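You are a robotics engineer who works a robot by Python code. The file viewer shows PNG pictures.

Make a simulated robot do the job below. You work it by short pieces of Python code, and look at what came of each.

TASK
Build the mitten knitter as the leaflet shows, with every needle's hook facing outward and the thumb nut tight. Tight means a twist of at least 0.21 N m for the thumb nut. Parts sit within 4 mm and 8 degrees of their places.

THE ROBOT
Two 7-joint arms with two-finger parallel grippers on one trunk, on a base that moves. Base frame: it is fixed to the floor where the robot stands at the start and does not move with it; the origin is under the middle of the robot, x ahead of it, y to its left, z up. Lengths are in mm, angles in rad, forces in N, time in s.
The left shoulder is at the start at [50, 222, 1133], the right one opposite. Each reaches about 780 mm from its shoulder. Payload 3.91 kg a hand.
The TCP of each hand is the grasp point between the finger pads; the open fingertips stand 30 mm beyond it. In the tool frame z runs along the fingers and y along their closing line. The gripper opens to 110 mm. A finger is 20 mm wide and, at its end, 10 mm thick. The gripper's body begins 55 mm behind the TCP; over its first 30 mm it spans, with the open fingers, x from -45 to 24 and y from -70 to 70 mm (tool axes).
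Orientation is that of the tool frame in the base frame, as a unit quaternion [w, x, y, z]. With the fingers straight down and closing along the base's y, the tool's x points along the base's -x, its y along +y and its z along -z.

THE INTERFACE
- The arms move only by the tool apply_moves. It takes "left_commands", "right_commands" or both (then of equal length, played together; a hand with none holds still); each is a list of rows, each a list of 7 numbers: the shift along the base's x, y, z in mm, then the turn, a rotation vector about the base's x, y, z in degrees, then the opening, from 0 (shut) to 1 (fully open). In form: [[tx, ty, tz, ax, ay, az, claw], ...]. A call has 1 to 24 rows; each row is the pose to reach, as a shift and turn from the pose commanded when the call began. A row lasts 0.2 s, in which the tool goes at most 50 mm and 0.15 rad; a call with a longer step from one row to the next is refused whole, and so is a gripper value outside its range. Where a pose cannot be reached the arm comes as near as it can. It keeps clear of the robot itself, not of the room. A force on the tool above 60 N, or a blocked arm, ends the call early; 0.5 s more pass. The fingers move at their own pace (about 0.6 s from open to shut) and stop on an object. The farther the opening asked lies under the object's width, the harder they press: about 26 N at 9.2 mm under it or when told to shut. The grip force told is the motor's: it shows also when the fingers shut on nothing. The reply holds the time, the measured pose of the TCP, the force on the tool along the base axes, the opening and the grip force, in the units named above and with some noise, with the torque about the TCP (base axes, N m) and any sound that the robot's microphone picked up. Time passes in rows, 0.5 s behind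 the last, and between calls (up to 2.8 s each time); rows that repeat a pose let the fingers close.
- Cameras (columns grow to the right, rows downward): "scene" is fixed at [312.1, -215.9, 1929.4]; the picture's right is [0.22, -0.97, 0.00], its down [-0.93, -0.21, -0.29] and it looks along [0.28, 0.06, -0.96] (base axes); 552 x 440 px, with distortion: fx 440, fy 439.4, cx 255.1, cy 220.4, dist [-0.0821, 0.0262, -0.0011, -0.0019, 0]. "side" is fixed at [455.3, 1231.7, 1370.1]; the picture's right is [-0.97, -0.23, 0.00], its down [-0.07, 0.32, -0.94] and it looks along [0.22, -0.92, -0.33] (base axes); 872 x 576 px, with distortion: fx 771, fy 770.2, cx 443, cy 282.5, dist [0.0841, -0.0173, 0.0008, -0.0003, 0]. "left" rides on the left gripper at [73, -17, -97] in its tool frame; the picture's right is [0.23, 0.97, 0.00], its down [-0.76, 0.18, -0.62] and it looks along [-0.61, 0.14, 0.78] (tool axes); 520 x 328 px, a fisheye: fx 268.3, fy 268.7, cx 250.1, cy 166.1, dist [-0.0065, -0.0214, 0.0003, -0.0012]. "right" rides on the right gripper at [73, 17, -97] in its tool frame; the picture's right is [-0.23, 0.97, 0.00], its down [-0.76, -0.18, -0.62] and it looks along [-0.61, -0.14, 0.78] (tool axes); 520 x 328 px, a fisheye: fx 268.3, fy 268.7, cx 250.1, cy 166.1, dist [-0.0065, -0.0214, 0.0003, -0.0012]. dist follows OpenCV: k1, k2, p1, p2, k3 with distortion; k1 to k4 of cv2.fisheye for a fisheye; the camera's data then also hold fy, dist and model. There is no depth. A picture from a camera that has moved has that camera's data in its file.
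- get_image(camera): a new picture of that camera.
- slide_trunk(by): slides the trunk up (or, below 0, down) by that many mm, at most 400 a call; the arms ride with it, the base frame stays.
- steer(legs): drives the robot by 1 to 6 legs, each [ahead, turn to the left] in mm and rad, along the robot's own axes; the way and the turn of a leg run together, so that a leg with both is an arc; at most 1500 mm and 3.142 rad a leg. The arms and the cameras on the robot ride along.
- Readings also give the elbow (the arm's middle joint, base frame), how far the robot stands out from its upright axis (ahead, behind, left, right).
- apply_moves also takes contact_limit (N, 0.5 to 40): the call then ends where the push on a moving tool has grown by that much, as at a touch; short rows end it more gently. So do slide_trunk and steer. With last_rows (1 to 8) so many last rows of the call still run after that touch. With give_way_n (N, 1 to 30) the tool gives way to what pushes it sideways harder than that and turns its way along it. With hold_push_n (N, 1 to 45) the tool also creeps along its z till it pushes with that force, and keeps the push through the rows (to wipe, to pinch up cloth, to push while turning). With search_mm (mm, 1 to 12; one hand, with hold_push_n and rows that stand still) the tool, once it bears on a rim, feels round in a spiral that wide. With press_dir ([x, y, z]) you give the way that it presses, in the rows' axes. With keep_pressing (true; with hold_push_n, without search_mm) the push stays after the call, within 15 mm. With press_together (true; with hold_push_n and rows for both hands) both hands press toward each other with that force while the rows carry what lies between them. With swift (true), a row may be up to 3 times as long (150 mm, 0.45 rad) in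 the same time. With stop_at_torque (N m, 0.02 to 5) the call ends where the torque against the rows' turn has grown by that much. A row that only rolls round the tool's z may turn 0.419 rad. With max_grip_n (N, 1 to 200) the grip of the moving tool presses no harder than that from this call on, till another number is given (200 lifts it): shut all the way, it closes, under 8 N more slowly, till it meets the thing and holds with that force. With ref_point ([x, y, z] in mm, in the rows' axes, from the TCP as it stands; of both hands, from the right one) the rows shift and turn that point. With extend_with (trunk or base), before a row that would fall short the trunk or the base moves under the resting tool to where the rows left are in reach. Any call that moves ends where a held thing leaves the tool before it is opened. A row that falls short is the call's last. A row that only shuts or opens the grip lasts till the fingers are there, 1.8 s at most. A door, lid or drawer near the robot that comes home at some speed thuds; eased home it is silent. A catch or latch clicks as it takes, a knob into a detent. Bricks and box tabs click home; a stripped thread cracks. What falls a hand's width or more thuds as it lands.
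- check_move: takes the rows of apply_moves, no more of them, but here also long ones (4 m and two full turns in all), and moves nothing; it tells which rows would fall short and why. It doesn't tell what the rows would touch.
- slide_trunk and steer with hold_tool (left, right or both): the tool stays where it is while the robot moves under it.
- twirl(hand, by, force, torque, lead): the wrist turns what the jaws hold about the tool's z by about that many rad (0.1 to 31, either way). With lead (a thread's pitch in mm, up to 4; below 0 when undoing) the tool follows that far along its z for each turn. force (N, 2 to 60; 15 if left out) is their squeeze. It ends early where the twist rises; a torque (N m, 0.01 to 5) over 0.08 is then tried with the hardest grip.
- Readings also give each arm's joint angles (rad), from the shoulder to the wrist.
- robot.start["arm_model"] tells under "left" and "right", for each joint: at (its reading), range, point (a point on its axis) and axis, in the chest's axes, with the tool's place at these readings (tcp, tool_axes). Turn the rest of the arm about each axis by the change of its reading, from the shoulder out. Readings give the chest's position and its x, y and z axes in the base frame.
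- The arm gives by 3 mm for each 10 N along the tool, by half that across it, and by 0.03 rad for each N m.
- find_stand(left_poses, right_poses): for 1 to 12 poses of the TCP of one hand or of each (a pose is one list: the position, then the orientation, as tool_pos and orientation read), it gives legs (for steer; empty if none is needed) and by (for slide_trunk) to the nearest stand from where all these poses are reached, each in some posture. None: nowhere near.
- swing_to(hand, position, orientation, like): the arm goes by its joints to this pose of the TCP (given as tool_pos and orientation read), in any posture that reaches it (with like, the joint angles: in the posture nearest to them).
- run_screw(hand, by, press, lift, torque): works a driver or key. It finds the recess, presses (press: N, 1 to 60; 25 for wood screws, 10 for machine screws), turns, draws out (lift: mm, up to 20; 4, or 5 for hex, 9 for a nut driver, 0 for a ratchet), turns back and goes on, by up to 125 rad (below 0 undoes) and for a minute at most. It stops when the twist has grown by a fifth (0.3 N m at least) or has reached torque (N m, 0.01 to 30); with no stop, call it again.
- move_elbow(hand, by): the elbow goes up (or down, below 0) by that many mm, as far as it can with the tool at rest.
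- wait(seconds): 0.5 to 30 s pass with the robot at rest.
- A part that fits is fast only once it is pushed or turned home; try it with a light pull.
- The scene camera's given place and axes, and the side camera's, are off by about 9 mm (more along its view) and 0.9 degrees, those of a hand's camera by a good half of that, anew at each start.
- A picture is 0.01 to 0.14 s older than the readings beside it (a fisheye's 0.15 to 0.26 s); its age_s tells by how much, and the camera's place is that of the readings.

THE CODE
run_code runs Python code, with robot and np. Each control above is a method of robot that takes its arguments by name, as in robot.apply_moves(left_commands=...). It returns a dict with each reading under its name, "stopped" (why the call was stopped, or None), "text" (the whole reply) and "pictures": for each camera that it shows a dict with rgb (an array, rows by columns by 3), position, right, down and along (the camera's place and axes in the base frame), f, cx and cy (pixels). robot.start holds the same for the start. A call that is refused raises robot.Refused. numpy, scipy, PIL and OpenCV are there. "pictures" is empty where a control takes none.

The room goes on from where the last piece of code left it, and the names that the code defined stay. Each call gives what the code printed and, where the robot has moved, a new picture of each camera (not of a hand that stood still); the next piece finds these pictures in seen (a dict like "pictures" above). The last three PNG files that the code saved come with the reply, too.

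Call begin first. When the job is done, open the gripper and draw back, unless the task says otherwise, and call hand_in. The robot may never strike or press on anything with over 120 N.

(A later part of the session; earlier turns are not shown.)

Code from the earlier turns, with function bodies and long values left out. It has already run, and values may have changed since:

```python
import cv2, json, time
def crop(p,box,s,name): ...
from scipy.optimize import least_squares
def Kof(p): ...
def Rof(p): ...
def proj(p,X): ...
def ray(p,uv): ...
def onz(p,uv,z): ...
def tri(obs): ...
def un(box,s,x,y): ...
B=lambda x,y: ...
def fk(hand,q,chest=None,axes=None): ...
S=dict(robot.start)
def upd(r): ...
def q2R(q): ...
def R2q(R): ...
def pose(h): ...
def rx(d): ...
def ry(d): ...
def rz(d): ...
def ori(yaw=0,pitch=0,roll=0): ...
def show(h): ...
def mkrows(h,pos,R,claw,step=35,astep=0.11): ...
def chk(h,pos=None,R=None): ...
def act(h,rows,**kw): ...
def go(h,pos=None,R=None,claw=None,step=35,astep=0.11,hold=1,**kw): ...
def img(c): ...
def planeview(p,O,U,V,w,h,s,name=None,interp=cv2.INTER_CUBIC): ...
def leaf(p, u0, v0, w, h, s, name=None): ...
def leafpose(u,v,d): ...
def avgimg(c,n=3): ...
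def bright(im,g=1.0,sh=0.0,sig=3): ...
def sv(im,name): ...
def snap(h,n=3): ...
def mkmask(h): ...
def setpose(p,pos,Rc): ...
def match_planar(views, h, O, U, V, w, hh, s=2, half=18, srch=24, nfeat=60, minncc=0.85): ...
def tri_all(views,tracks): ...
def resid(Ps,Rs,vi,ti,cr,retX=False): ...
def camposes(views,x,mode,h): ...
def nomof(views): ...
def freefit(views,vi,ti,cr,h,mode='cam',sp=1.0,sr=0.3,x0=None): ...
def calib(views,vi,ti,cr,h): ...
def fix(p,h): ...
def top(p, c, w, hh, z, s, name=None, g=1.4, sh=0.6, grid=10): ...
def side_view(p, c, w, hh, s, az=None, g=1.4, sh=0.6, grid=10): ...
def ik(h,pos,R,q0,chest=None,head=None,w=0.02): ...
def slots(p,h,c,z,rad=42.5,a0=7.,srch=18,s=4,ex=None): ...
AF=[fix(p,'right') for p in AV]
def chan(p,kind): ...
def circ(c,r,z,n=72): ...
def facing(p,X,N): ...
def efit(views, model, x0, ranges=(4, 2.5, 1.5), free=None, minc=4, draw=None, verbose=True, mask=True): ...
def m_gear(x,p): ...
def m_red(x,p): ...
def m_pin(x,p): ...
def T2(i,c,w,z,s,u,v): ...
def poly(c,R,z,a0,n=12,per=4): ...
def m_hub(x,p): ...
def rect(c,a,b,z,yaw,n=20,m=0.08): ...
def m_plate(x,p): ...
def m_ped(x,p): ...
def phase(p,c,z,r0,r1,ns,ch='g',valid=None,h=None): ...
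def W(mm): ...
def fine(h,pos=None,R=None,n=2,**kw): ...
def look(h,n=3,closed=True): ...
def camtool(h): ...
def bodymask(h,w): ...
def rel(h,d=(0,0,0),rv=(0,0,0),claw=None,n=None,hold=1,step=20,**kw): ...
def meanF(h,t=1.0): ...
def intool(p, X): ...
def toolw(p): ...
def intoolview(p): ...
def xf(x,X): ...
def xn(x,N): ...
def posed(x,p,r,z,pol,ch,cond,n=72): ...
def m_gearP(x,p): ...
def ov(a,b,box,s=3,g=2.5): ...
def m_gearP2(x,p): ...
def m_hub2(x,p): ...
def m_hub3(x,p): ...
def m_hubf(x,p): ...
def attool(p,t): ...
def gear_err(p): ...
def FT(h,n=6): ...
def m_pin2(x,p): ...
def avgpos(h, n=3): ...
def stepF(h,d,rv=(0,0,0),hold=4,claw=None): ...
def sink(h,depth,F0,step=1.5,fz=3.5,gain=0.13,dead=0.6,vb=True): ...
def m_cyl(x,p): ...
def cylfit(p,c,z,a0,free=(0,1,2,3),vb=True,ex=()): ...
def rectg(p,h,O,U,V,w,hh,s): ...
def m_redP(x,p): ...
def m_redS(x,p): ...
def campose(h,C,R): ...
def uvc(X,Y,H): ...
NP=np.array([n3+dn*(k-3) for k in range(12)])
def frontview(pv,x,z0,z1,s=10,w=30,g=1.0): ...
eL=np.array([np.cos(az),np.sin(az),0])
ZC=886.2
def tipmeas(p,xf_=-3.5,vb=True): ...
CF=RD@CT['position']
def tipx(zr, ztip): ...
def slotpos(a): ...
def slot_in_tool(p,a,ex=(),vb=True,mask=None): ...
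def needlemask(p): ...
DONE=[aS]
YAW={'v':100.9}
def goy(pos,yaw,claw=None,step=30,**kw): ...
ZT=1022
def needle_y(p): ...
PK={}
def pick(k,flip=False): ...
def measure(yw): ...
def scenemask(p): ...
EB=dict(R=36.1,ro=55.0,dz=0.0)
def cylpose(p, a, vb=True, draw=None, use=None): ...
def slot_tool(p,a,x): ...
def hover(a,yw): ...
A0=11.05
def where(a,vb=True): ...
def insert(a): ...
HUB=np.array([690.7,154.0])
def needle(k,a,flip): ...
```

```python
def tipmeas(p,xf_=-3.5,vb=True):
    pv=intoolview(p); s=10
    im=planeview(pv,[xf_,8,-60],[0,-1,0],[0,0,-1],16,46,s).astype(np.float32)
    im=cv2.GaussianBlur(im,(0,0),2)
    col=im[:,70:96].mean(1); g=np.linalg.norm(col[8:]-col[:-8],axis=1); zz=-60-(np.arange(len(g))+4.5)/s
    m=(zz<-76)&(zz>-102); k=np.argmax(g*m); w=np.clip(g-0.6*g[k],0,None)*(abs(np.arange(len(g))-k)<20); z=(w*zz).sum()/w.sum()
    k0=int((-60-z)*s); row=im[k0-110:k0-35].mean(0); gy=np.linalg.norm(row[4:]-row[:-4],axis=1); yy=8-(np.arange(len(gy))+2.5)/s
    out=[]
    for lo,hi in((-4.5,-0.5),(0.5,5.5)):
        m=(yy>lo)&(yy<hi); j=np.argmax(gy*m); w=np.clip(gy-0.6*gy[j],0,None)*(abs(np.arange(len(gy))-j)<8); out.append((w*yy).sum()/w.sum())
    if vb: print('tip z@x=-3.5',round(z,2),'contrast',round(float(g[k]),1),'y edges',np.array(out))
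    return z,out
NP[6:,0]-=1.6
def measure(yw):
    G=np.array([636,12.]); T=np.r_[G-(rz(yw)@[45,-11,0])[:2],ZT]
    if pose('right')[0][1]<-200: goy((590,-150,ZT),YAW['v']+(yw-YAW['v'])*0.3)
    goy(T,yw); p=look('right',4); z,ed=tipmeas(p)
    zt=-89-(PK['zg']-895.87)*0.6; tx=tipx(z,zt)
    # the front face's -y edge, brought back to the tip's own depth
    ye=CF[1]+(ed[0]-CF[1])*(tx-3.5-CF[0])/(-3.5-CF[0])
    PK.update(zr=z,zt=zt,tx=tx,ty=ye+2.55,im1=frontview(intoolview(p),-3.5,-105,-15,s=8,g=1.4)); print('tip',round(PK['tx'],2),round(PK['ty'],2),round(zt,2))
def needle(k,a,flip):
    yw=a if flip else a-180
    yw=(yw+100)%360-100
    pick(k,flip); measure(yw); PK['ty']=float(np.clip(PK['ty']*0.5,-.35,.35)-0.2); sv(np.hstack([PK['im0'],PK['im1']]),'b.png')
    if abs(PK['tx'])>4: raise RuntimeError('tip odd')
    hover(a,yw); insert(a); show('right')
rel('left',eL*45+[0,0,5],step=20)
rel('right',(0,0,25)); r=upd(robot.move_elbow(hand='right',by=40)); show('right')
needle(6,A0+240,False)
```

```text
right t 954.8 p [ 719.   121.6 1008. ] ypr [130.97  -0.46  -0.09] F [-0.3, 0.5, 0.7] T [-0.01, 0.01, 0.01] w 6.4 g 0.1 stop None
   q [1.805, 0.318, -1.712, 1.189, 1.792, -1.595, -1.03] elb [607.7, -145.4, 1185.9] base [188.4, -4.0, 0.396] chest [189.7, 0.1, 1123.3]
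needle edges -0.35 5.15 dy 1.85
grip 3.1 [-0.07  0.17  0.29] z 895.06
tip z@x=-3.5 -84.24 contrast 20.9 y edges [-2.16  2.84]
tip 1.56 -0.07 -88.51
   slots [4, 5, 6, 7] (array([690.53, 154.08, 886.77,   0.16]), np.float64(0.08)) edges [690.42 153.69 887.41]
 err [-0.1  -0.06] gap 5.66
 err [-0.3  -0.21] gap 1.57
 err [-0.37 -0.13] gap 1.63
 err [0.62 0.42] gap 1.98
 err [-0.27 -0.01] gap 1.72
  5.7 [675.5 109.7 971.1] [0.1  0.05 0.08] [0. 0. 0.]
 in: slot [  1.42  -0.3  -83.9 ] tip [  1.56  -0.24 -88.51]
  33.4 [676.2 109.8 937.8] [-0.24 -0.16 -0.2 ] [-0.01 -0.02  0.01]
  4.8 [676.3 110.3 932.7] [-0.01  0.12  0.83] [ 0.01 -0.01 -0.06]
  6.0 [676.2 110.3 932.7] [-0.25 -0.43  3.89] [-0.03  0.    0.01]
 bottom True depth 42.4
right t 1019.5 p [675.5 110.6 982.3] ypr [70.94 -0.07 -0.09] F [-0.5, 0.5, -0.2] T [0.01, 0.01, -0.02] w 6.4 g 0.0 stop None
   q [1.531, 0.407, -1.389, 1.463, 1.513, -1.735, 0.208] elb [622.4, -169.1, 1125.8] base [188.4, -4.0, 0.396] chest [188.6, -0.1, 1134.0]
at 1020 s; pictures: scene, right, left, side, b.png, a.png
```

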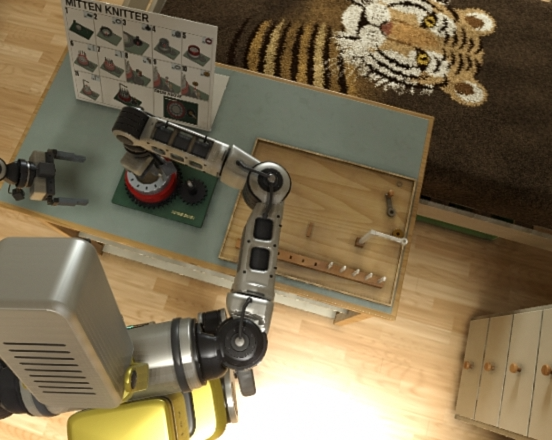

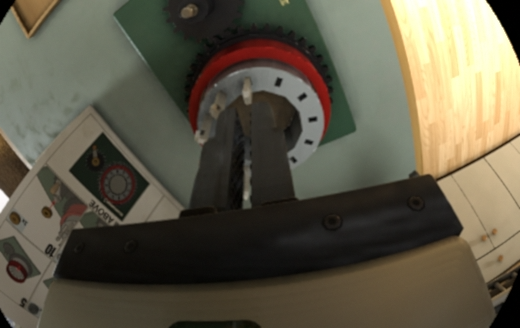

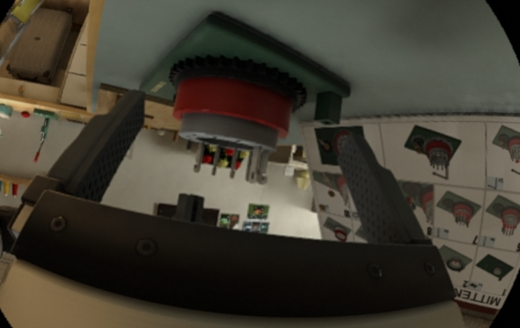

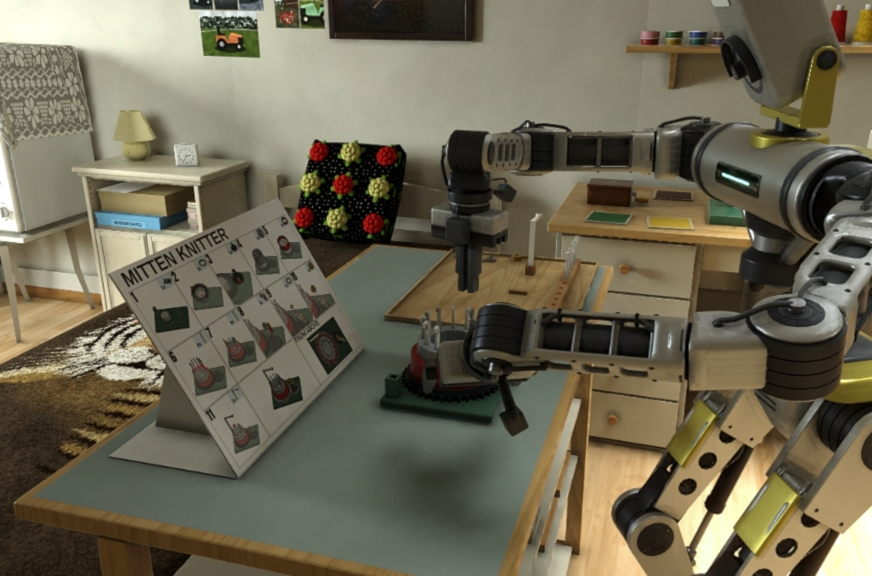

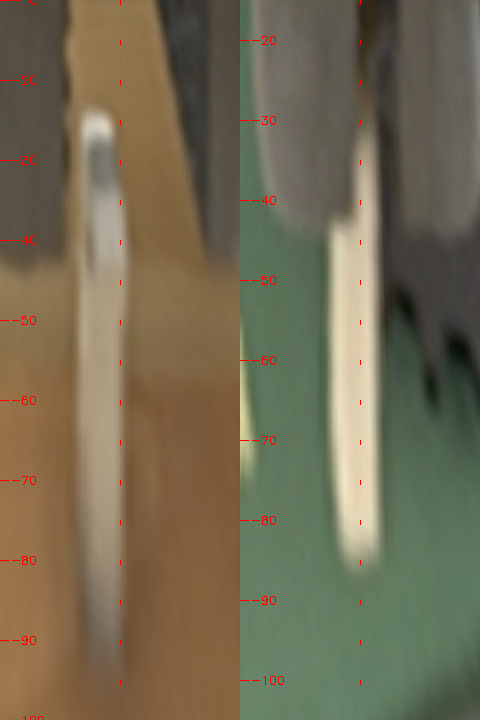

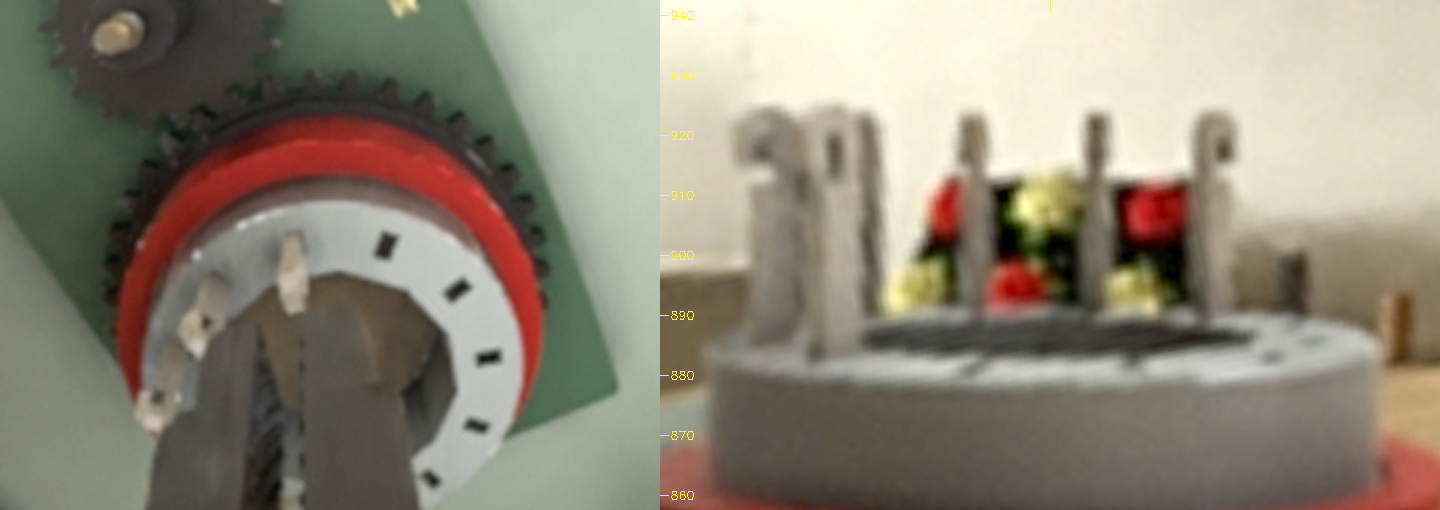

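```python
NP[7:,1]+=1.5; NP[7:,0]+=0.5
needle(7,A0+210,False)
```

```text
needle edges -2.45 3.45 dy -0.05
grip 3.1 [ 0.44 -0.13  0.11] z 895.62
tip z@x=-3.5 -95.32 contrast 17.0 y edges [-3.23  1.91]
tip -2.23 0.01 -88.85
   slots [3, 4, 5, 6] (array([690.42, 153.84, 886.21,   0.18]), np.float64(0.08)) edges [690.09 153.44 886.99]
 err [ 0.44 -0.7 ] gap 7.07
 err [ 0.4  -0.39] gap 0.78
 err [ 0.4  -0.46] gap 2.14
 err [-0.51 -0.06] gap 2.0
 err [0.01 0.87] gap 1.96
  6.0 [658.5 126.7 971.6] [-0.01 -0.19 -0.11] [-0.03 -0.02 -0.01]
 in: slot [ -2.11  -0.06 -84.88] tip [ -2.23  -0.19 -88.85]
  34.0 [658.1 126.1 936.6] [-0.11 -0.33 -0.38] [-0.02  0.03  0.03]
  4.8 [658.2 126.1 933.7] [ 0.19 -0.24  2.46] [-0.03 -0.01  0.02]
  6.0 [658.2 126.2 933.7] [-0.11 -0.64  5.64] [-0.04  0.03  0.  ]
   relieved [658.1 126.3 933.7] [-0.2  -0.39  6.4 ]
 bottom True depth 41.1
right t 1083.4 p [658.5 125.3 982.3] ypr [40.6  -0.19 -0.18] F [-0.1, 1.3, 0.7] T [0.0, -0.03, -0.02] w 6.6 g 0.1 stop None
   q [1.525, 0.368, -1.415, 1.478, 1.515, -1.712, 0.791] elb [619.7, -156.4, 1136.1] base [188.4, -4.0, 0.396] chest [190.0, 0.7, 1143.7]
at 1083 s; pictures: scene, right, side, b.png, a.png
```

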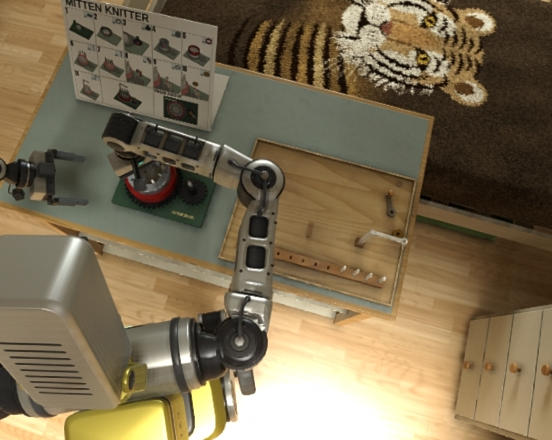

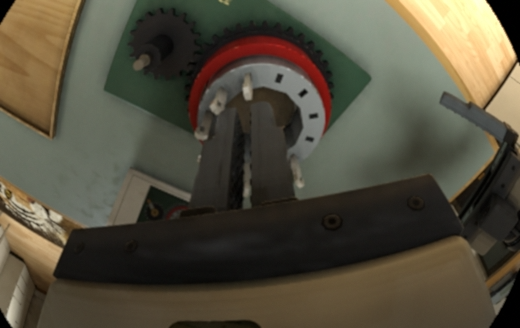

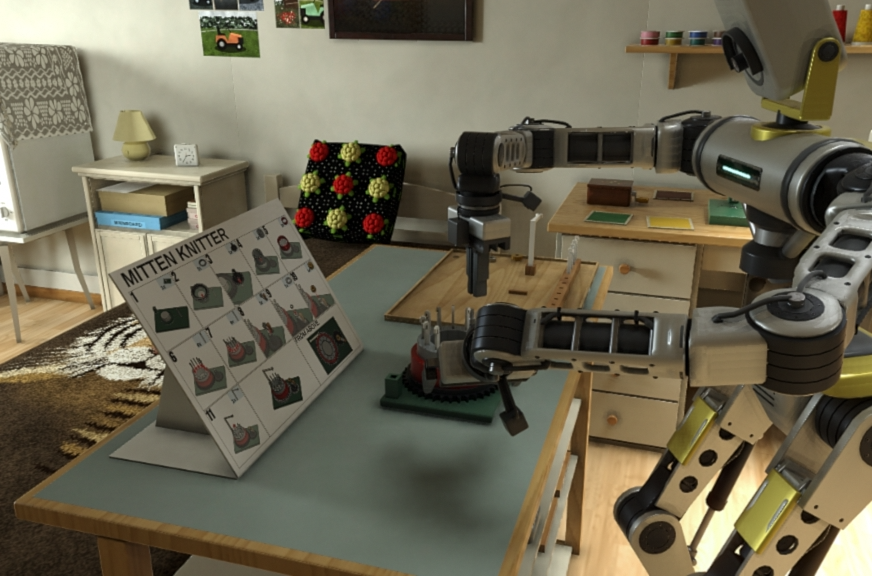

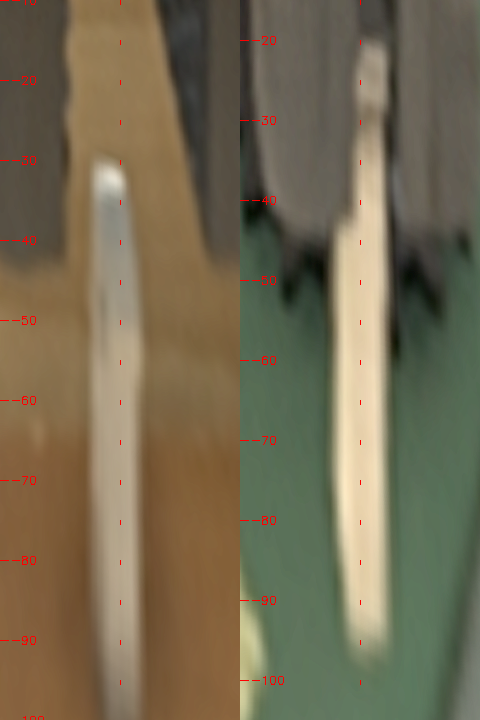

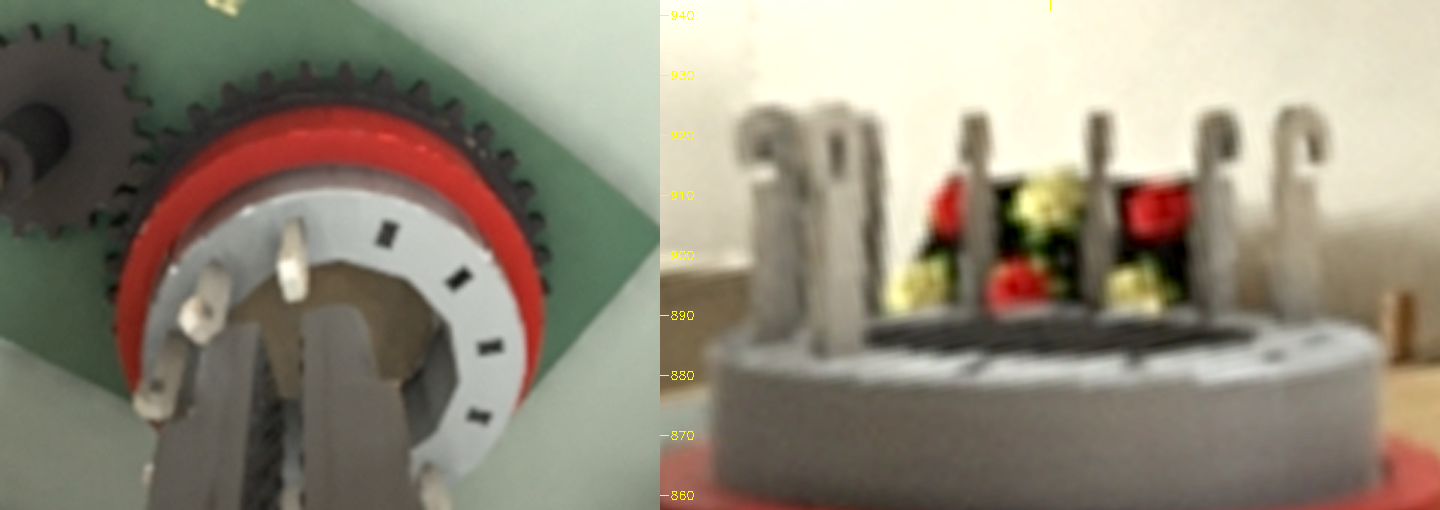

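```python
def cylpose(p,a,vb=True,draw=None,use=None):
    q=dict(p); q['mask']=scenemask(p); sl=slots(q,'right',HUB,ZC,rad=45,a0=A0,srch=3)
    kt=round((a-A0)/30)%12; filled=[round((d-A0)/30)%12 for d in DONE]
    sl={k:v for k,v in sl.items() if k not in filled and k!=kt}; ks=sorted(sl); xs=None
    def m_e(x,p):
        X,N=circ(x,EB['ro'],x[2]+EB['dz'],120); X2,N2=poly(x,EB['R'],x[2]+EB['dz'],A0+15,per=6)
        return [(X,N,-1,'b',np.ones(120,bool)),(X2,N2,1,'b',np.ones(72,bool))]
    xe=efit([q],m_e,np.r_[HUB,ZC],ranges=(3,2,1.2),minc=5,verbose=False,draw=draw)
    xe=efit([q],m_e,np.r_[xe[:2],ZC+0.35*np.clip(xe[2]-ZC,-1.5,1.5)],free=[0,1],ranges=(2,1.2),minc=5,verbose=False)
    if len(ks)>=1:
        U=np.array([sl[k] for k in ks]); an=np.radians(A0+30*np.array(ks))
        def f(y): return np.r_[(proj(p,y[:3]+45*np.stack([np.cos(an+y[3]/57.3),np.sin(an+y[3]/57.3),0*an],1))-U).ravel()/0.08,y[3]/0.15,(y[2]-ZC)/0.6,(y[:2]-xe[:2])/0.3]
        s=least_squares(f,np.r_[xe,0],loss='soft_l1',f_scale=2); xs=s.x; rms=np.sqrt(np.mean(s.fun[:-4]**2))*.08
    if vb: print('   slots',ks,None if xs is None else (xs,round(rms,2)),'edges',xe)
    return xs,xe
needle(8,A0+180,False)
```

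```text
needle edges -2.55 3.45 dy -0.1
grip 3.2 [-0.32  0.    0.02] z 895.3
tip z@x=-3.5 -90.59 contrast 25.0 y edges [-2.55  2.34]
tip -0.68 0.2 -88.66
   slots [3, 4, 5] (array([690.37, 153.01, 886.38,  -0.03]), np.float64(0.07)) edges [690.19 152.91 886.65]
 err [-1.69  0.36] gap 7.13
 err [0.55 0.29] gap 1.81
 err [-0.25 -0.2 ] gap 2.15
  6.2 [646.2 145.3 970.3] [ 0.18 -0.46  0.09] [ 0.04 -0.02 -0.04]
 in: slot [ -1.02  -0.18 -84.06] tip [ -0.68  -0.1  -88.66]
  33.4 [646.9 145.1 937.1] [-0.16 -0.07  0.16] [ 0.02 -0.02 -0.01]
  4.8 [646.8 145.3 933.9] [ 0.13 -0.23  1.94] [-0.01  0.   -0.01]
  6.0 [646.7 145.3 933.9] [ 0.11 -0.11  4.78] [-0.01  0.    0.02]
 bottom True depth 40.4
right t 1145.8 p [646.1 146.8 983.7] ypr [11.14 -0.25 -0.21] F [-0.5, -0.3, 0.9] T [0.01, -0.04, -0.01] w 6.8 g 0.1 stop None
   q [1.573, 0.305, -1.468, 1.438, 1.562, -1.679, 1.337] elb [615.4, -137.4, 1143.1] base [188.4, -4.0, 0.396] chest [188.7, 0.1, 1140.5]
at 1146 s; pictures: scene, right, side, b.png, a.png
```

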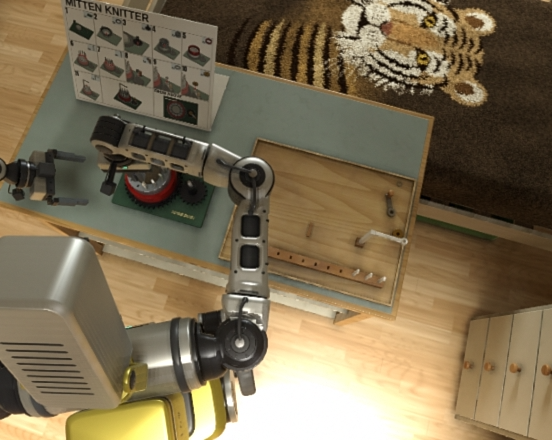

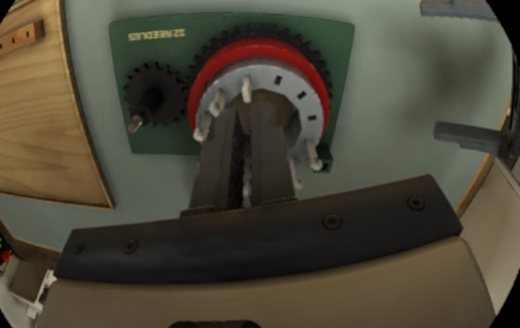

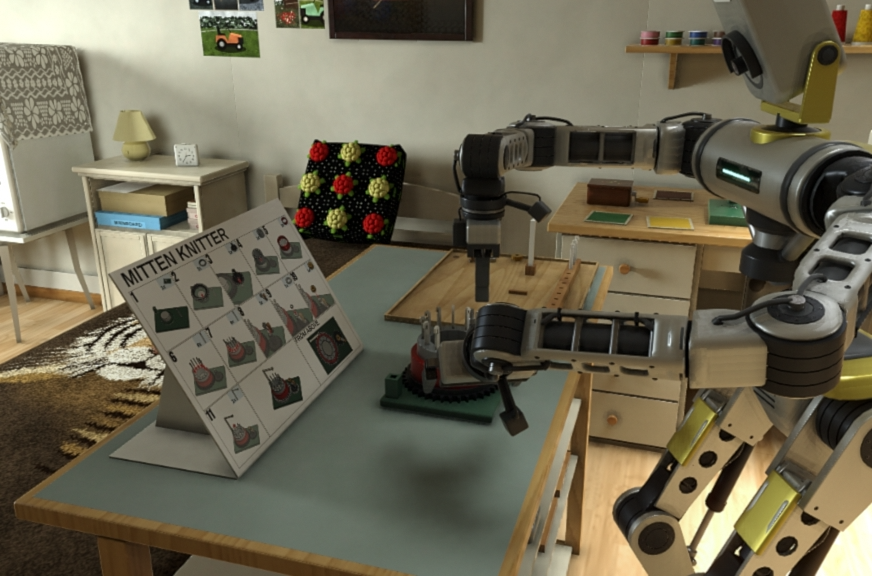

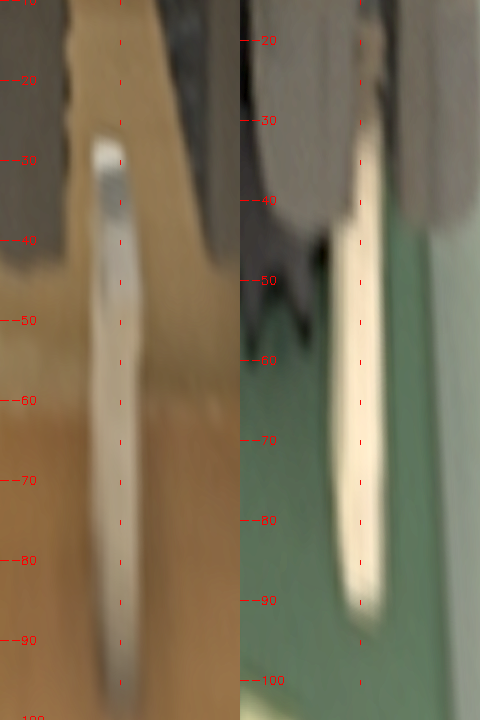

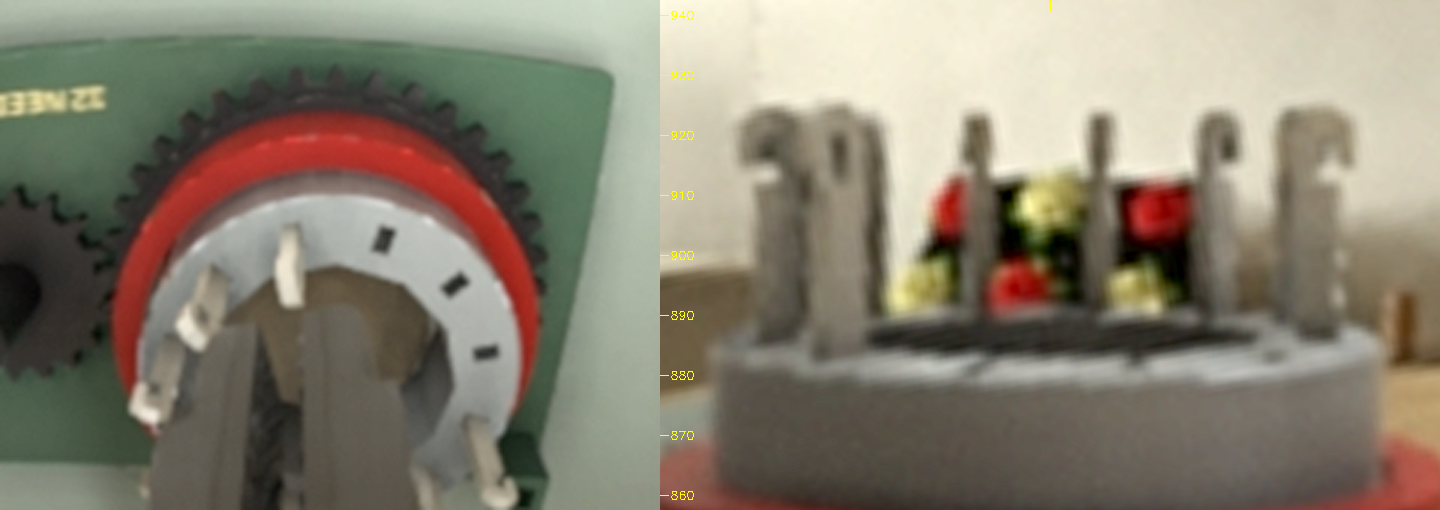

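```python
HUB=np.array([690.6,153.7])
needle(9,A0+150,False)
```

```text
needle edges -2.55 3.65 dy -0.0
grip 3.2 [ 0.06 -0.04  0.34] z 895.19
tip z@x=-3.5 -91.34 contrast 34.7 y edges [-3.04  2.23]
tip -0.97 -0.19 -88.59
   slots [3, 4] (array([690.68, 154.09, 886.92,   0.01]), np.float64(0.04)) edges [690.57 154.   886.73]
 err [-1.58  0.54] gap 4.95
 err [-0.34  0.17] gap 1.27
 err [-0.43  0.16] gap 1.32
 err [0.56 0.73] gap 1.71
 err [ 0.13 -0.71] gap 1.17
  5.2 [648.7 170.3 972.2] [-0.34 -0.03 -0.17] [0.04 0.01 0.01]
 in: slot [ -0.8   -0.73 -85.51] tip [ -0.97  -0.3  -88.59]
  34.9 [649.1 169.1 935.1] [-0.27  0.29  0.1 ] [-0.02  0.   -0.01]
  4.8 [649.4 168.7 933.5] [-0.02 -0.2   2.36] [0.   0.   0.04]
  6.0 [649.4 168.7 933.4] [-0.03 -0.16  4.4 ] [-0.01  0.02 -0.02]
 bottom True depth 41.3
right t 1209.4 p [649.8 169.2 983.2] ypr [-19.23   0.02  -0.11] F [-0.5, 0.0, -0.1] T [-0.02, -0.01, 0.0] w 6.3 g 0.1 stop None
   q [1.543, 0.23, -1.463, 1.342, 1.522, -1.663, 1.843] elb [610.8, -116.5, 1145.1] base [188.4, -4.0, 0.396] chest [188.2, 0.9, 1152.7]
at 1209 s; pictures: scene, right, side, b.png, a.png
```

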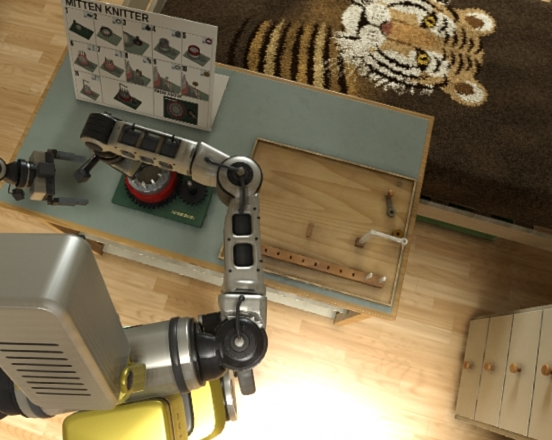

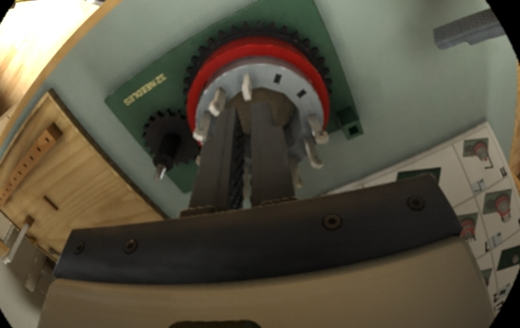

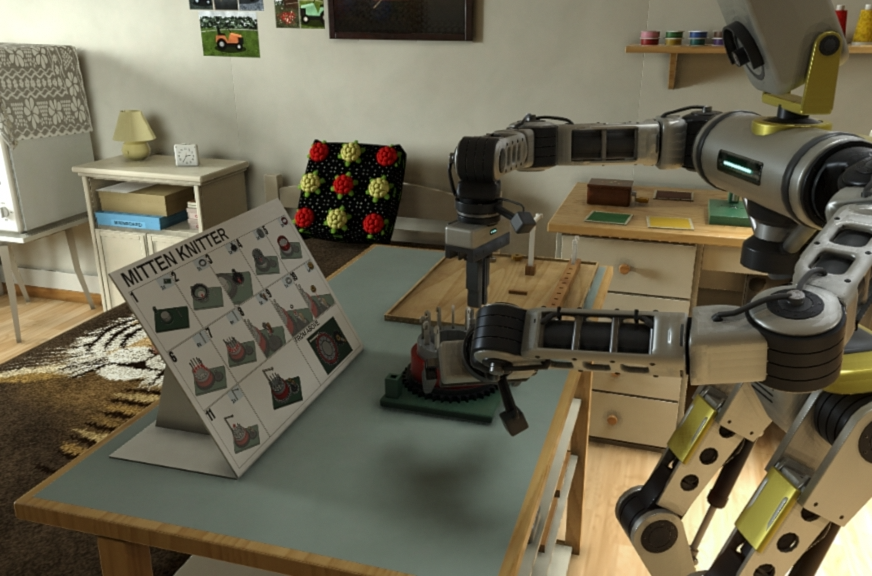

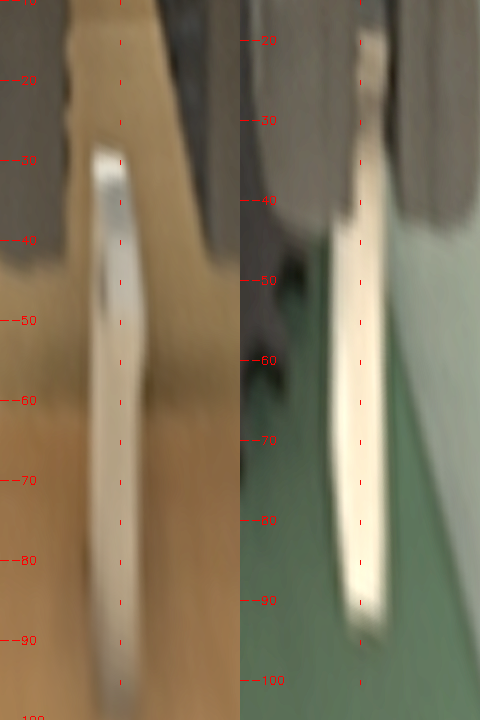

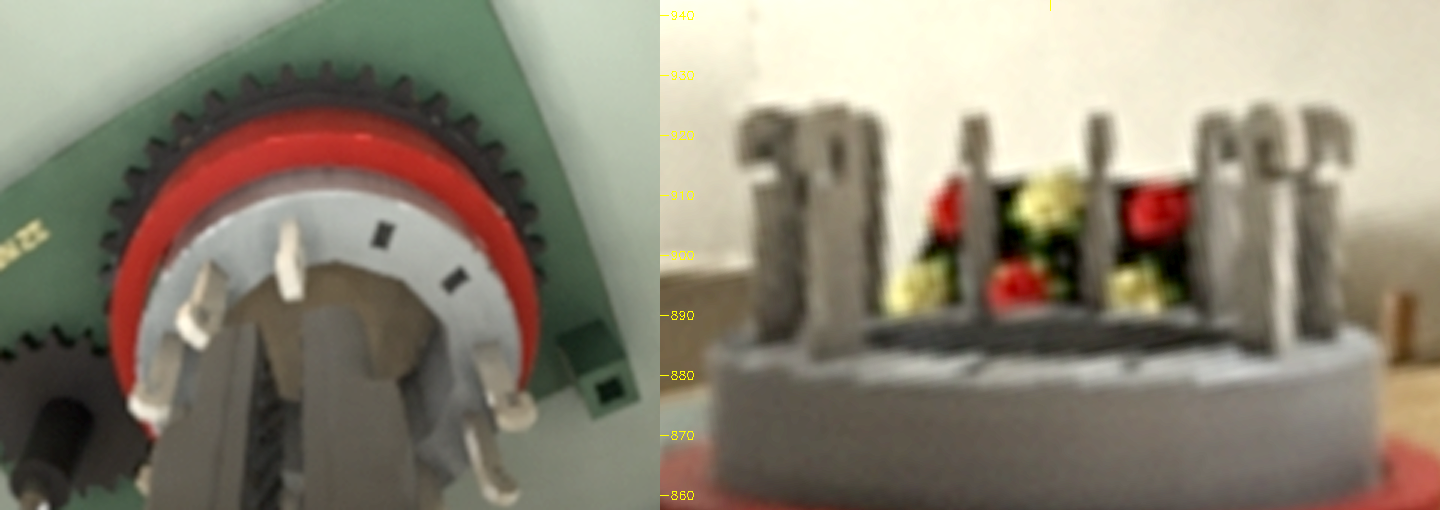

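```python
needle(10,A0+120,False)
```

```text
needle edges -2.35 3.65 dy 0.1
grip 3.3 [ 0.02  0.2  -0.21] z 897.39
tip z@x=-3.5 -91.54 contrast 25.5 y edges [-2.61  2.64]
tip -0.57 0.11 -89.91
   slots [3] (array([690.15, 153.73, 886.54,  -0.03]), np.float64(0.01)) edges [689.98 153.88 886.73]
 err [-2.18  0.26] gap 5.92
 err [ 0.09 -0.07] gap 1.21
  5.2 [660.9 187.6 972.7] [ 0.49 -0.11 -0.43] [-0.03 -0.02 -0.02]
 in: slot [ -0.87  -0.21 -86.36] tip [ -0.57  -0.14 -89.91]
  34.4 [661.5 188.1 938.4] [ 0.34 -0.    0.13] [ 0.02 -0.03  0.  ]
  4.8 [661.  187.6 935. ] [ 0.35 -0.28  1.12] [ 0.01 -0.03  0.01]
  6.0 [661.  187.6 935. ] [ 0.12 -0.39  3.75] [-0.01  0.01  0.02]
 bottom True depth 41.3
right t 1271.1 p [660.5 187.4 983.6] ypr [-48.77   0.05  -0.1 ] F [0.4, 0.3, -0.4] T [-0.04, -0.02, -0.01] w 6.7 g 0.0 stop None
   q [1.511, 0.148, -1.422, 1.203, 1.464, -1.679, 2.295] elb [602.8, -92.1, 1144.5] base [188.4, -4.0, 0.396] chest [189.1, -0.3, 1158.7]
at 1271 s; pictures: scene, right, side, b.png, a.png
```

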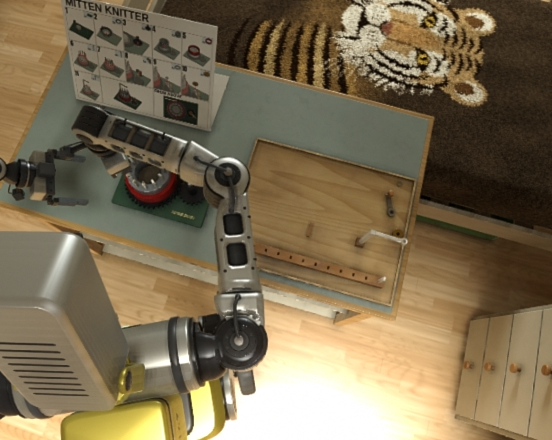

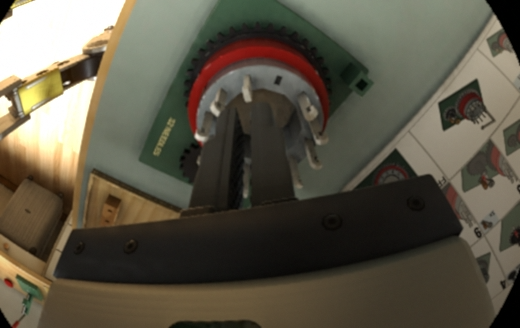

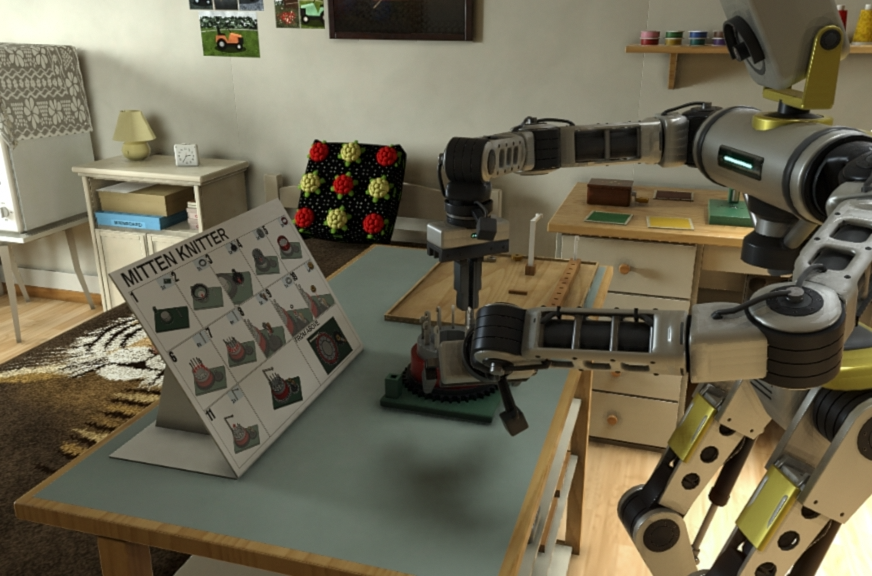

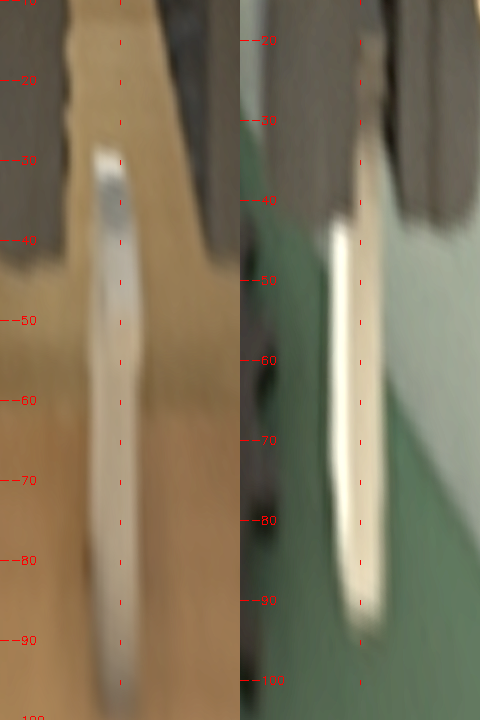

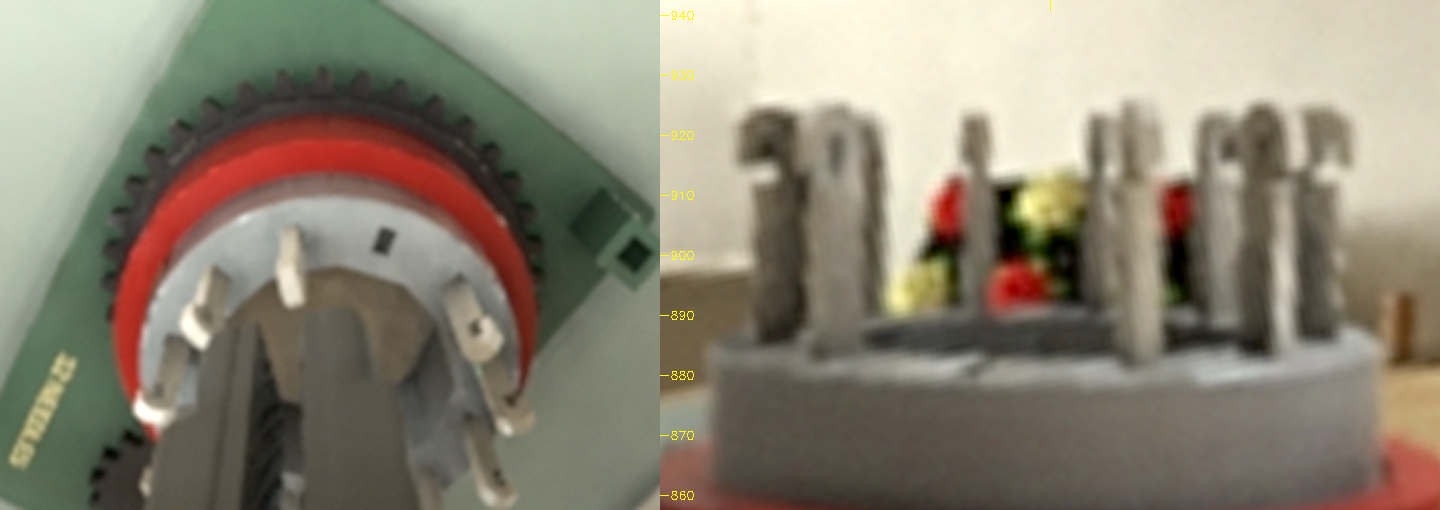

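```python
import inspect
print(DONE)
needle(11,A0+90,False)
show('right')
```

```text
[-79.1, 70.9, 41.05, 11.05, -18.95, -48.95, 251.05, 221.05, 191.05, 161.05, 131.05]
needle edges -1.45 4.85 dy 1.15
grip 3.2 [-0.04 -0.02  0.36] z 896.03
tip z@x=-3.5 -95.98 contrast 17.9 y edges [-3.38  1.94]
tip -2.37 -0.09 -89.1
   slots [] None edges [690.53 154.57 886.54]
 err [-0.32 -0.34] gap 6.69
 err [-0.34 -0.27] gap 1.3
 err [-0.37 -0.28] gap 1.37
 err [-0.32 -0.26] gap 1.42
 err [0.68 0.76] gap 1.57
  3 [682.3 196.7 973.3] [ 0.2  -0.84  0.4 ] [-0.12 -0.02 -0.03]
  5.6 [681.7 196.7 972.8] [-0.08  0.02  0.12] [-0.02 -0.02 -0.03]
 in: slot [ -2.11   0.39 -85.79] tip [ -2.37  -0.24 -89.1 ]
  34.7 [680.9 195.1 937.4] [ 0.12 -0.09 -0.15] [-0.03 -0.01  0.01]
  3.6 [680.9 196.1 933.4] [-0.09  0.02  0.97] [-0.04  0.01  0.  ]
  4.8 [680.9 196.1 933.3] [ 0.16 -0.33  3.92] [-0.03  0.    0.02]
 bottom True depth 41.7
right t 1335.1 p [680.8 196.1 983.5] ypr [-79.04  -0.48   0.05] F [0.5, -0.1, 0.5] T [0.03, -0.01, 0.0] w 6.3 g 0.1 stop None
   q [1.478, 0.099, -1.37, 1.068, 1.398, -1.686, 2.728] elb [599.2, -79.8, 1139.1] base [188.4, -4.0, 0.396] chest [189.0, 0.6, 1165.3]
right t 1335.1 p [680.8 196.1 983.5] ypr [-79.04  -0.48   0.05] F [0.5, -0.1, 0.5] T [0.03, -0.01, 0.0] w 6.3 g 0.1 stop None
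   q [1.478, 0.099, -1.37, 1.068, 1.398, -1.686, 2.728] elb [599.2, -79.8, 1139.1] base [188.4, -4.0, 0.396] chest [189.0, 0.6, 1165.3]
at 1335 s; pictures: scene, right, side, b.png, a.png
```

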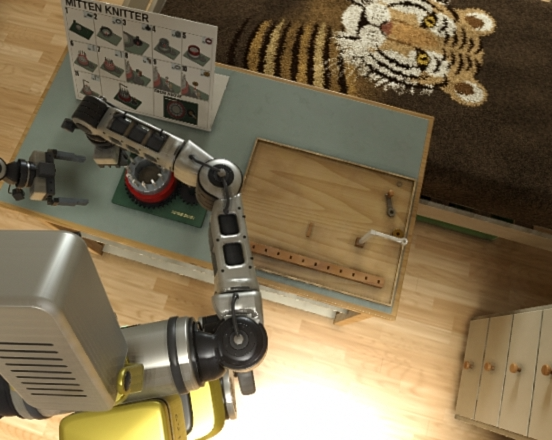

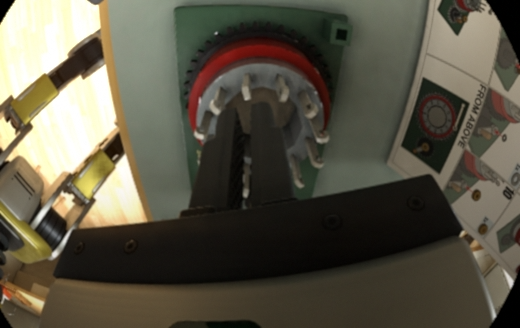

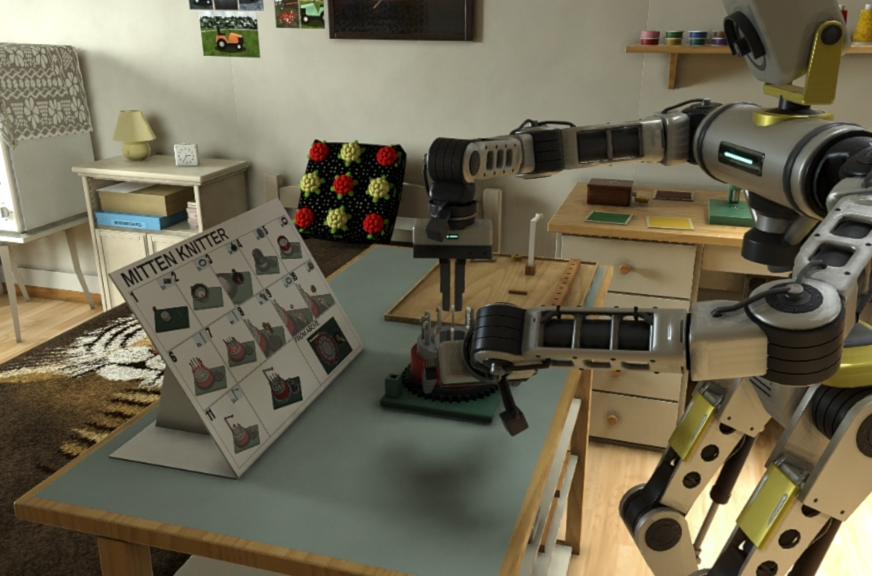

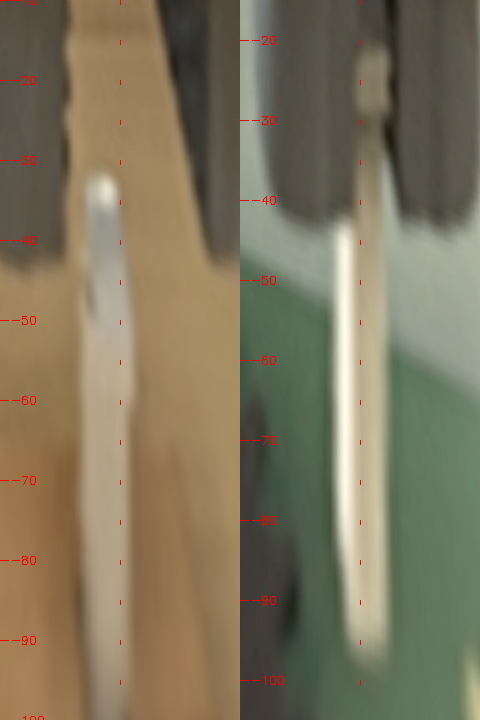

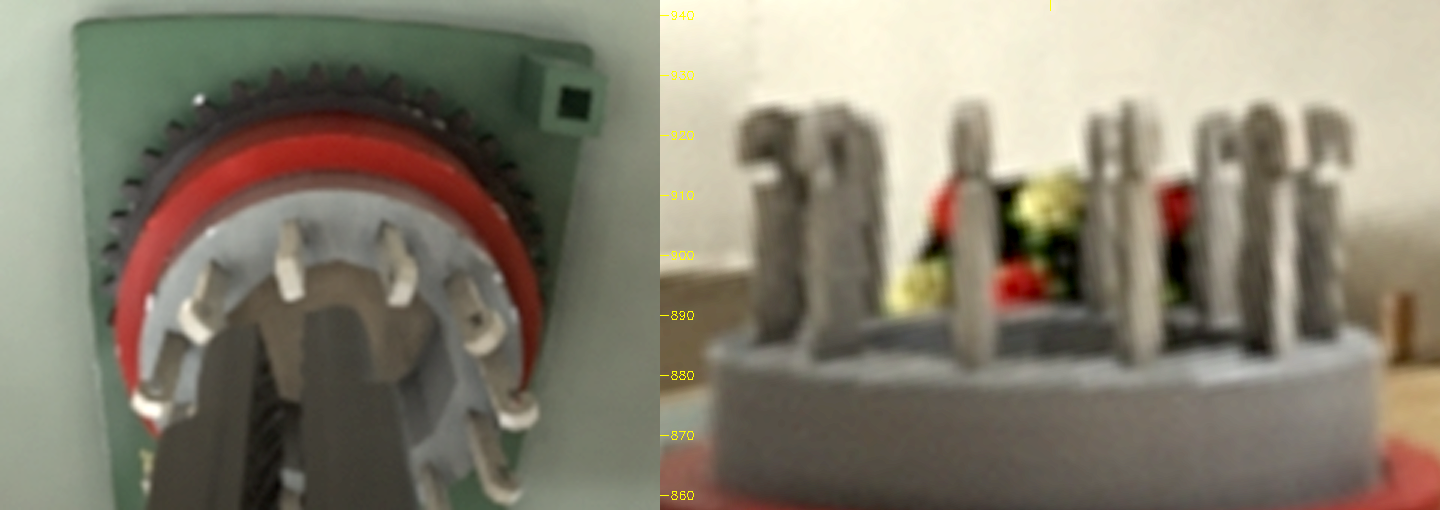

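```python
sv(np.hstack([top(AF[3],(740,-470),240,160,810,3),top(AF[13],(740,-470),240,160,810,3)]),'a.png')
```

```text
at 1335 s; pictures: a.png
```

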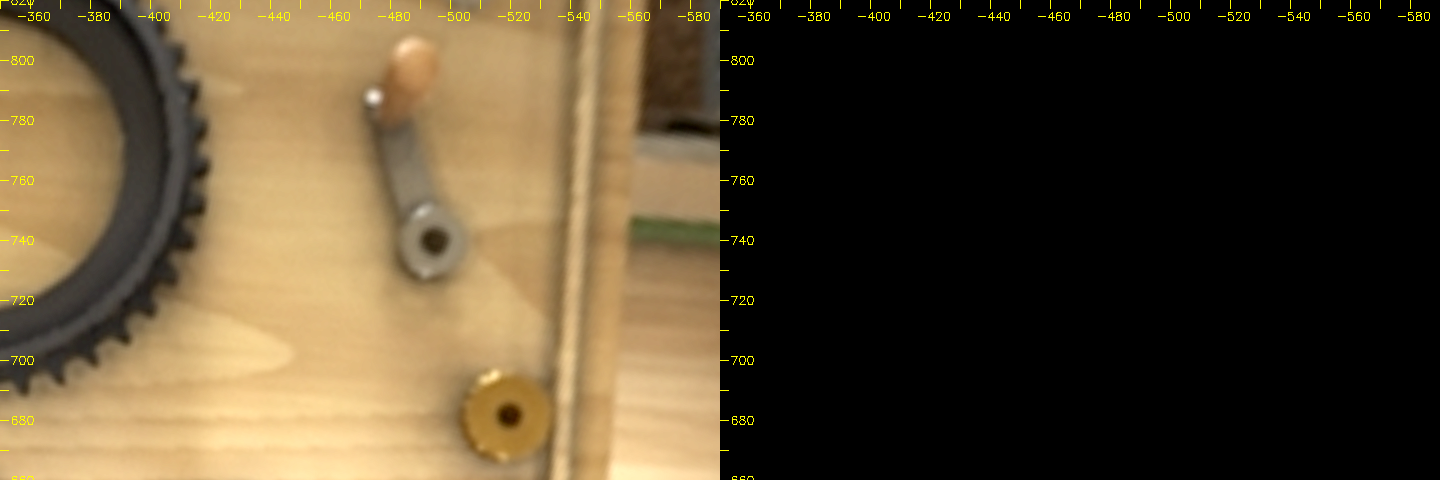

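```python
print(S['text'] if 'text' in S else S.keys())
goy((680,190,1020),-79)
VK=[]
for pos,yw in [((715,140,1020),-30),((725,100,1000),0),((700,30,985),0),((690,10,960),-40)]:
    goy(pos,yw,claw=W(70)); VK.append(look('right'))
sv(np.vstack([np.hstack([bright(p['rgb'],1.3) for p in VK[:2]]),np.hstack([bright(p['rgb'],1.3) for p in VK[2:]])]),'a.png')
sv(np.hstack([top(p,HUB,130,130,922,5) for p in VK[:2]]),'b.png')
```

```text
taken
at 1344 s; pictures: scene, right, side, a.png, b.png
```

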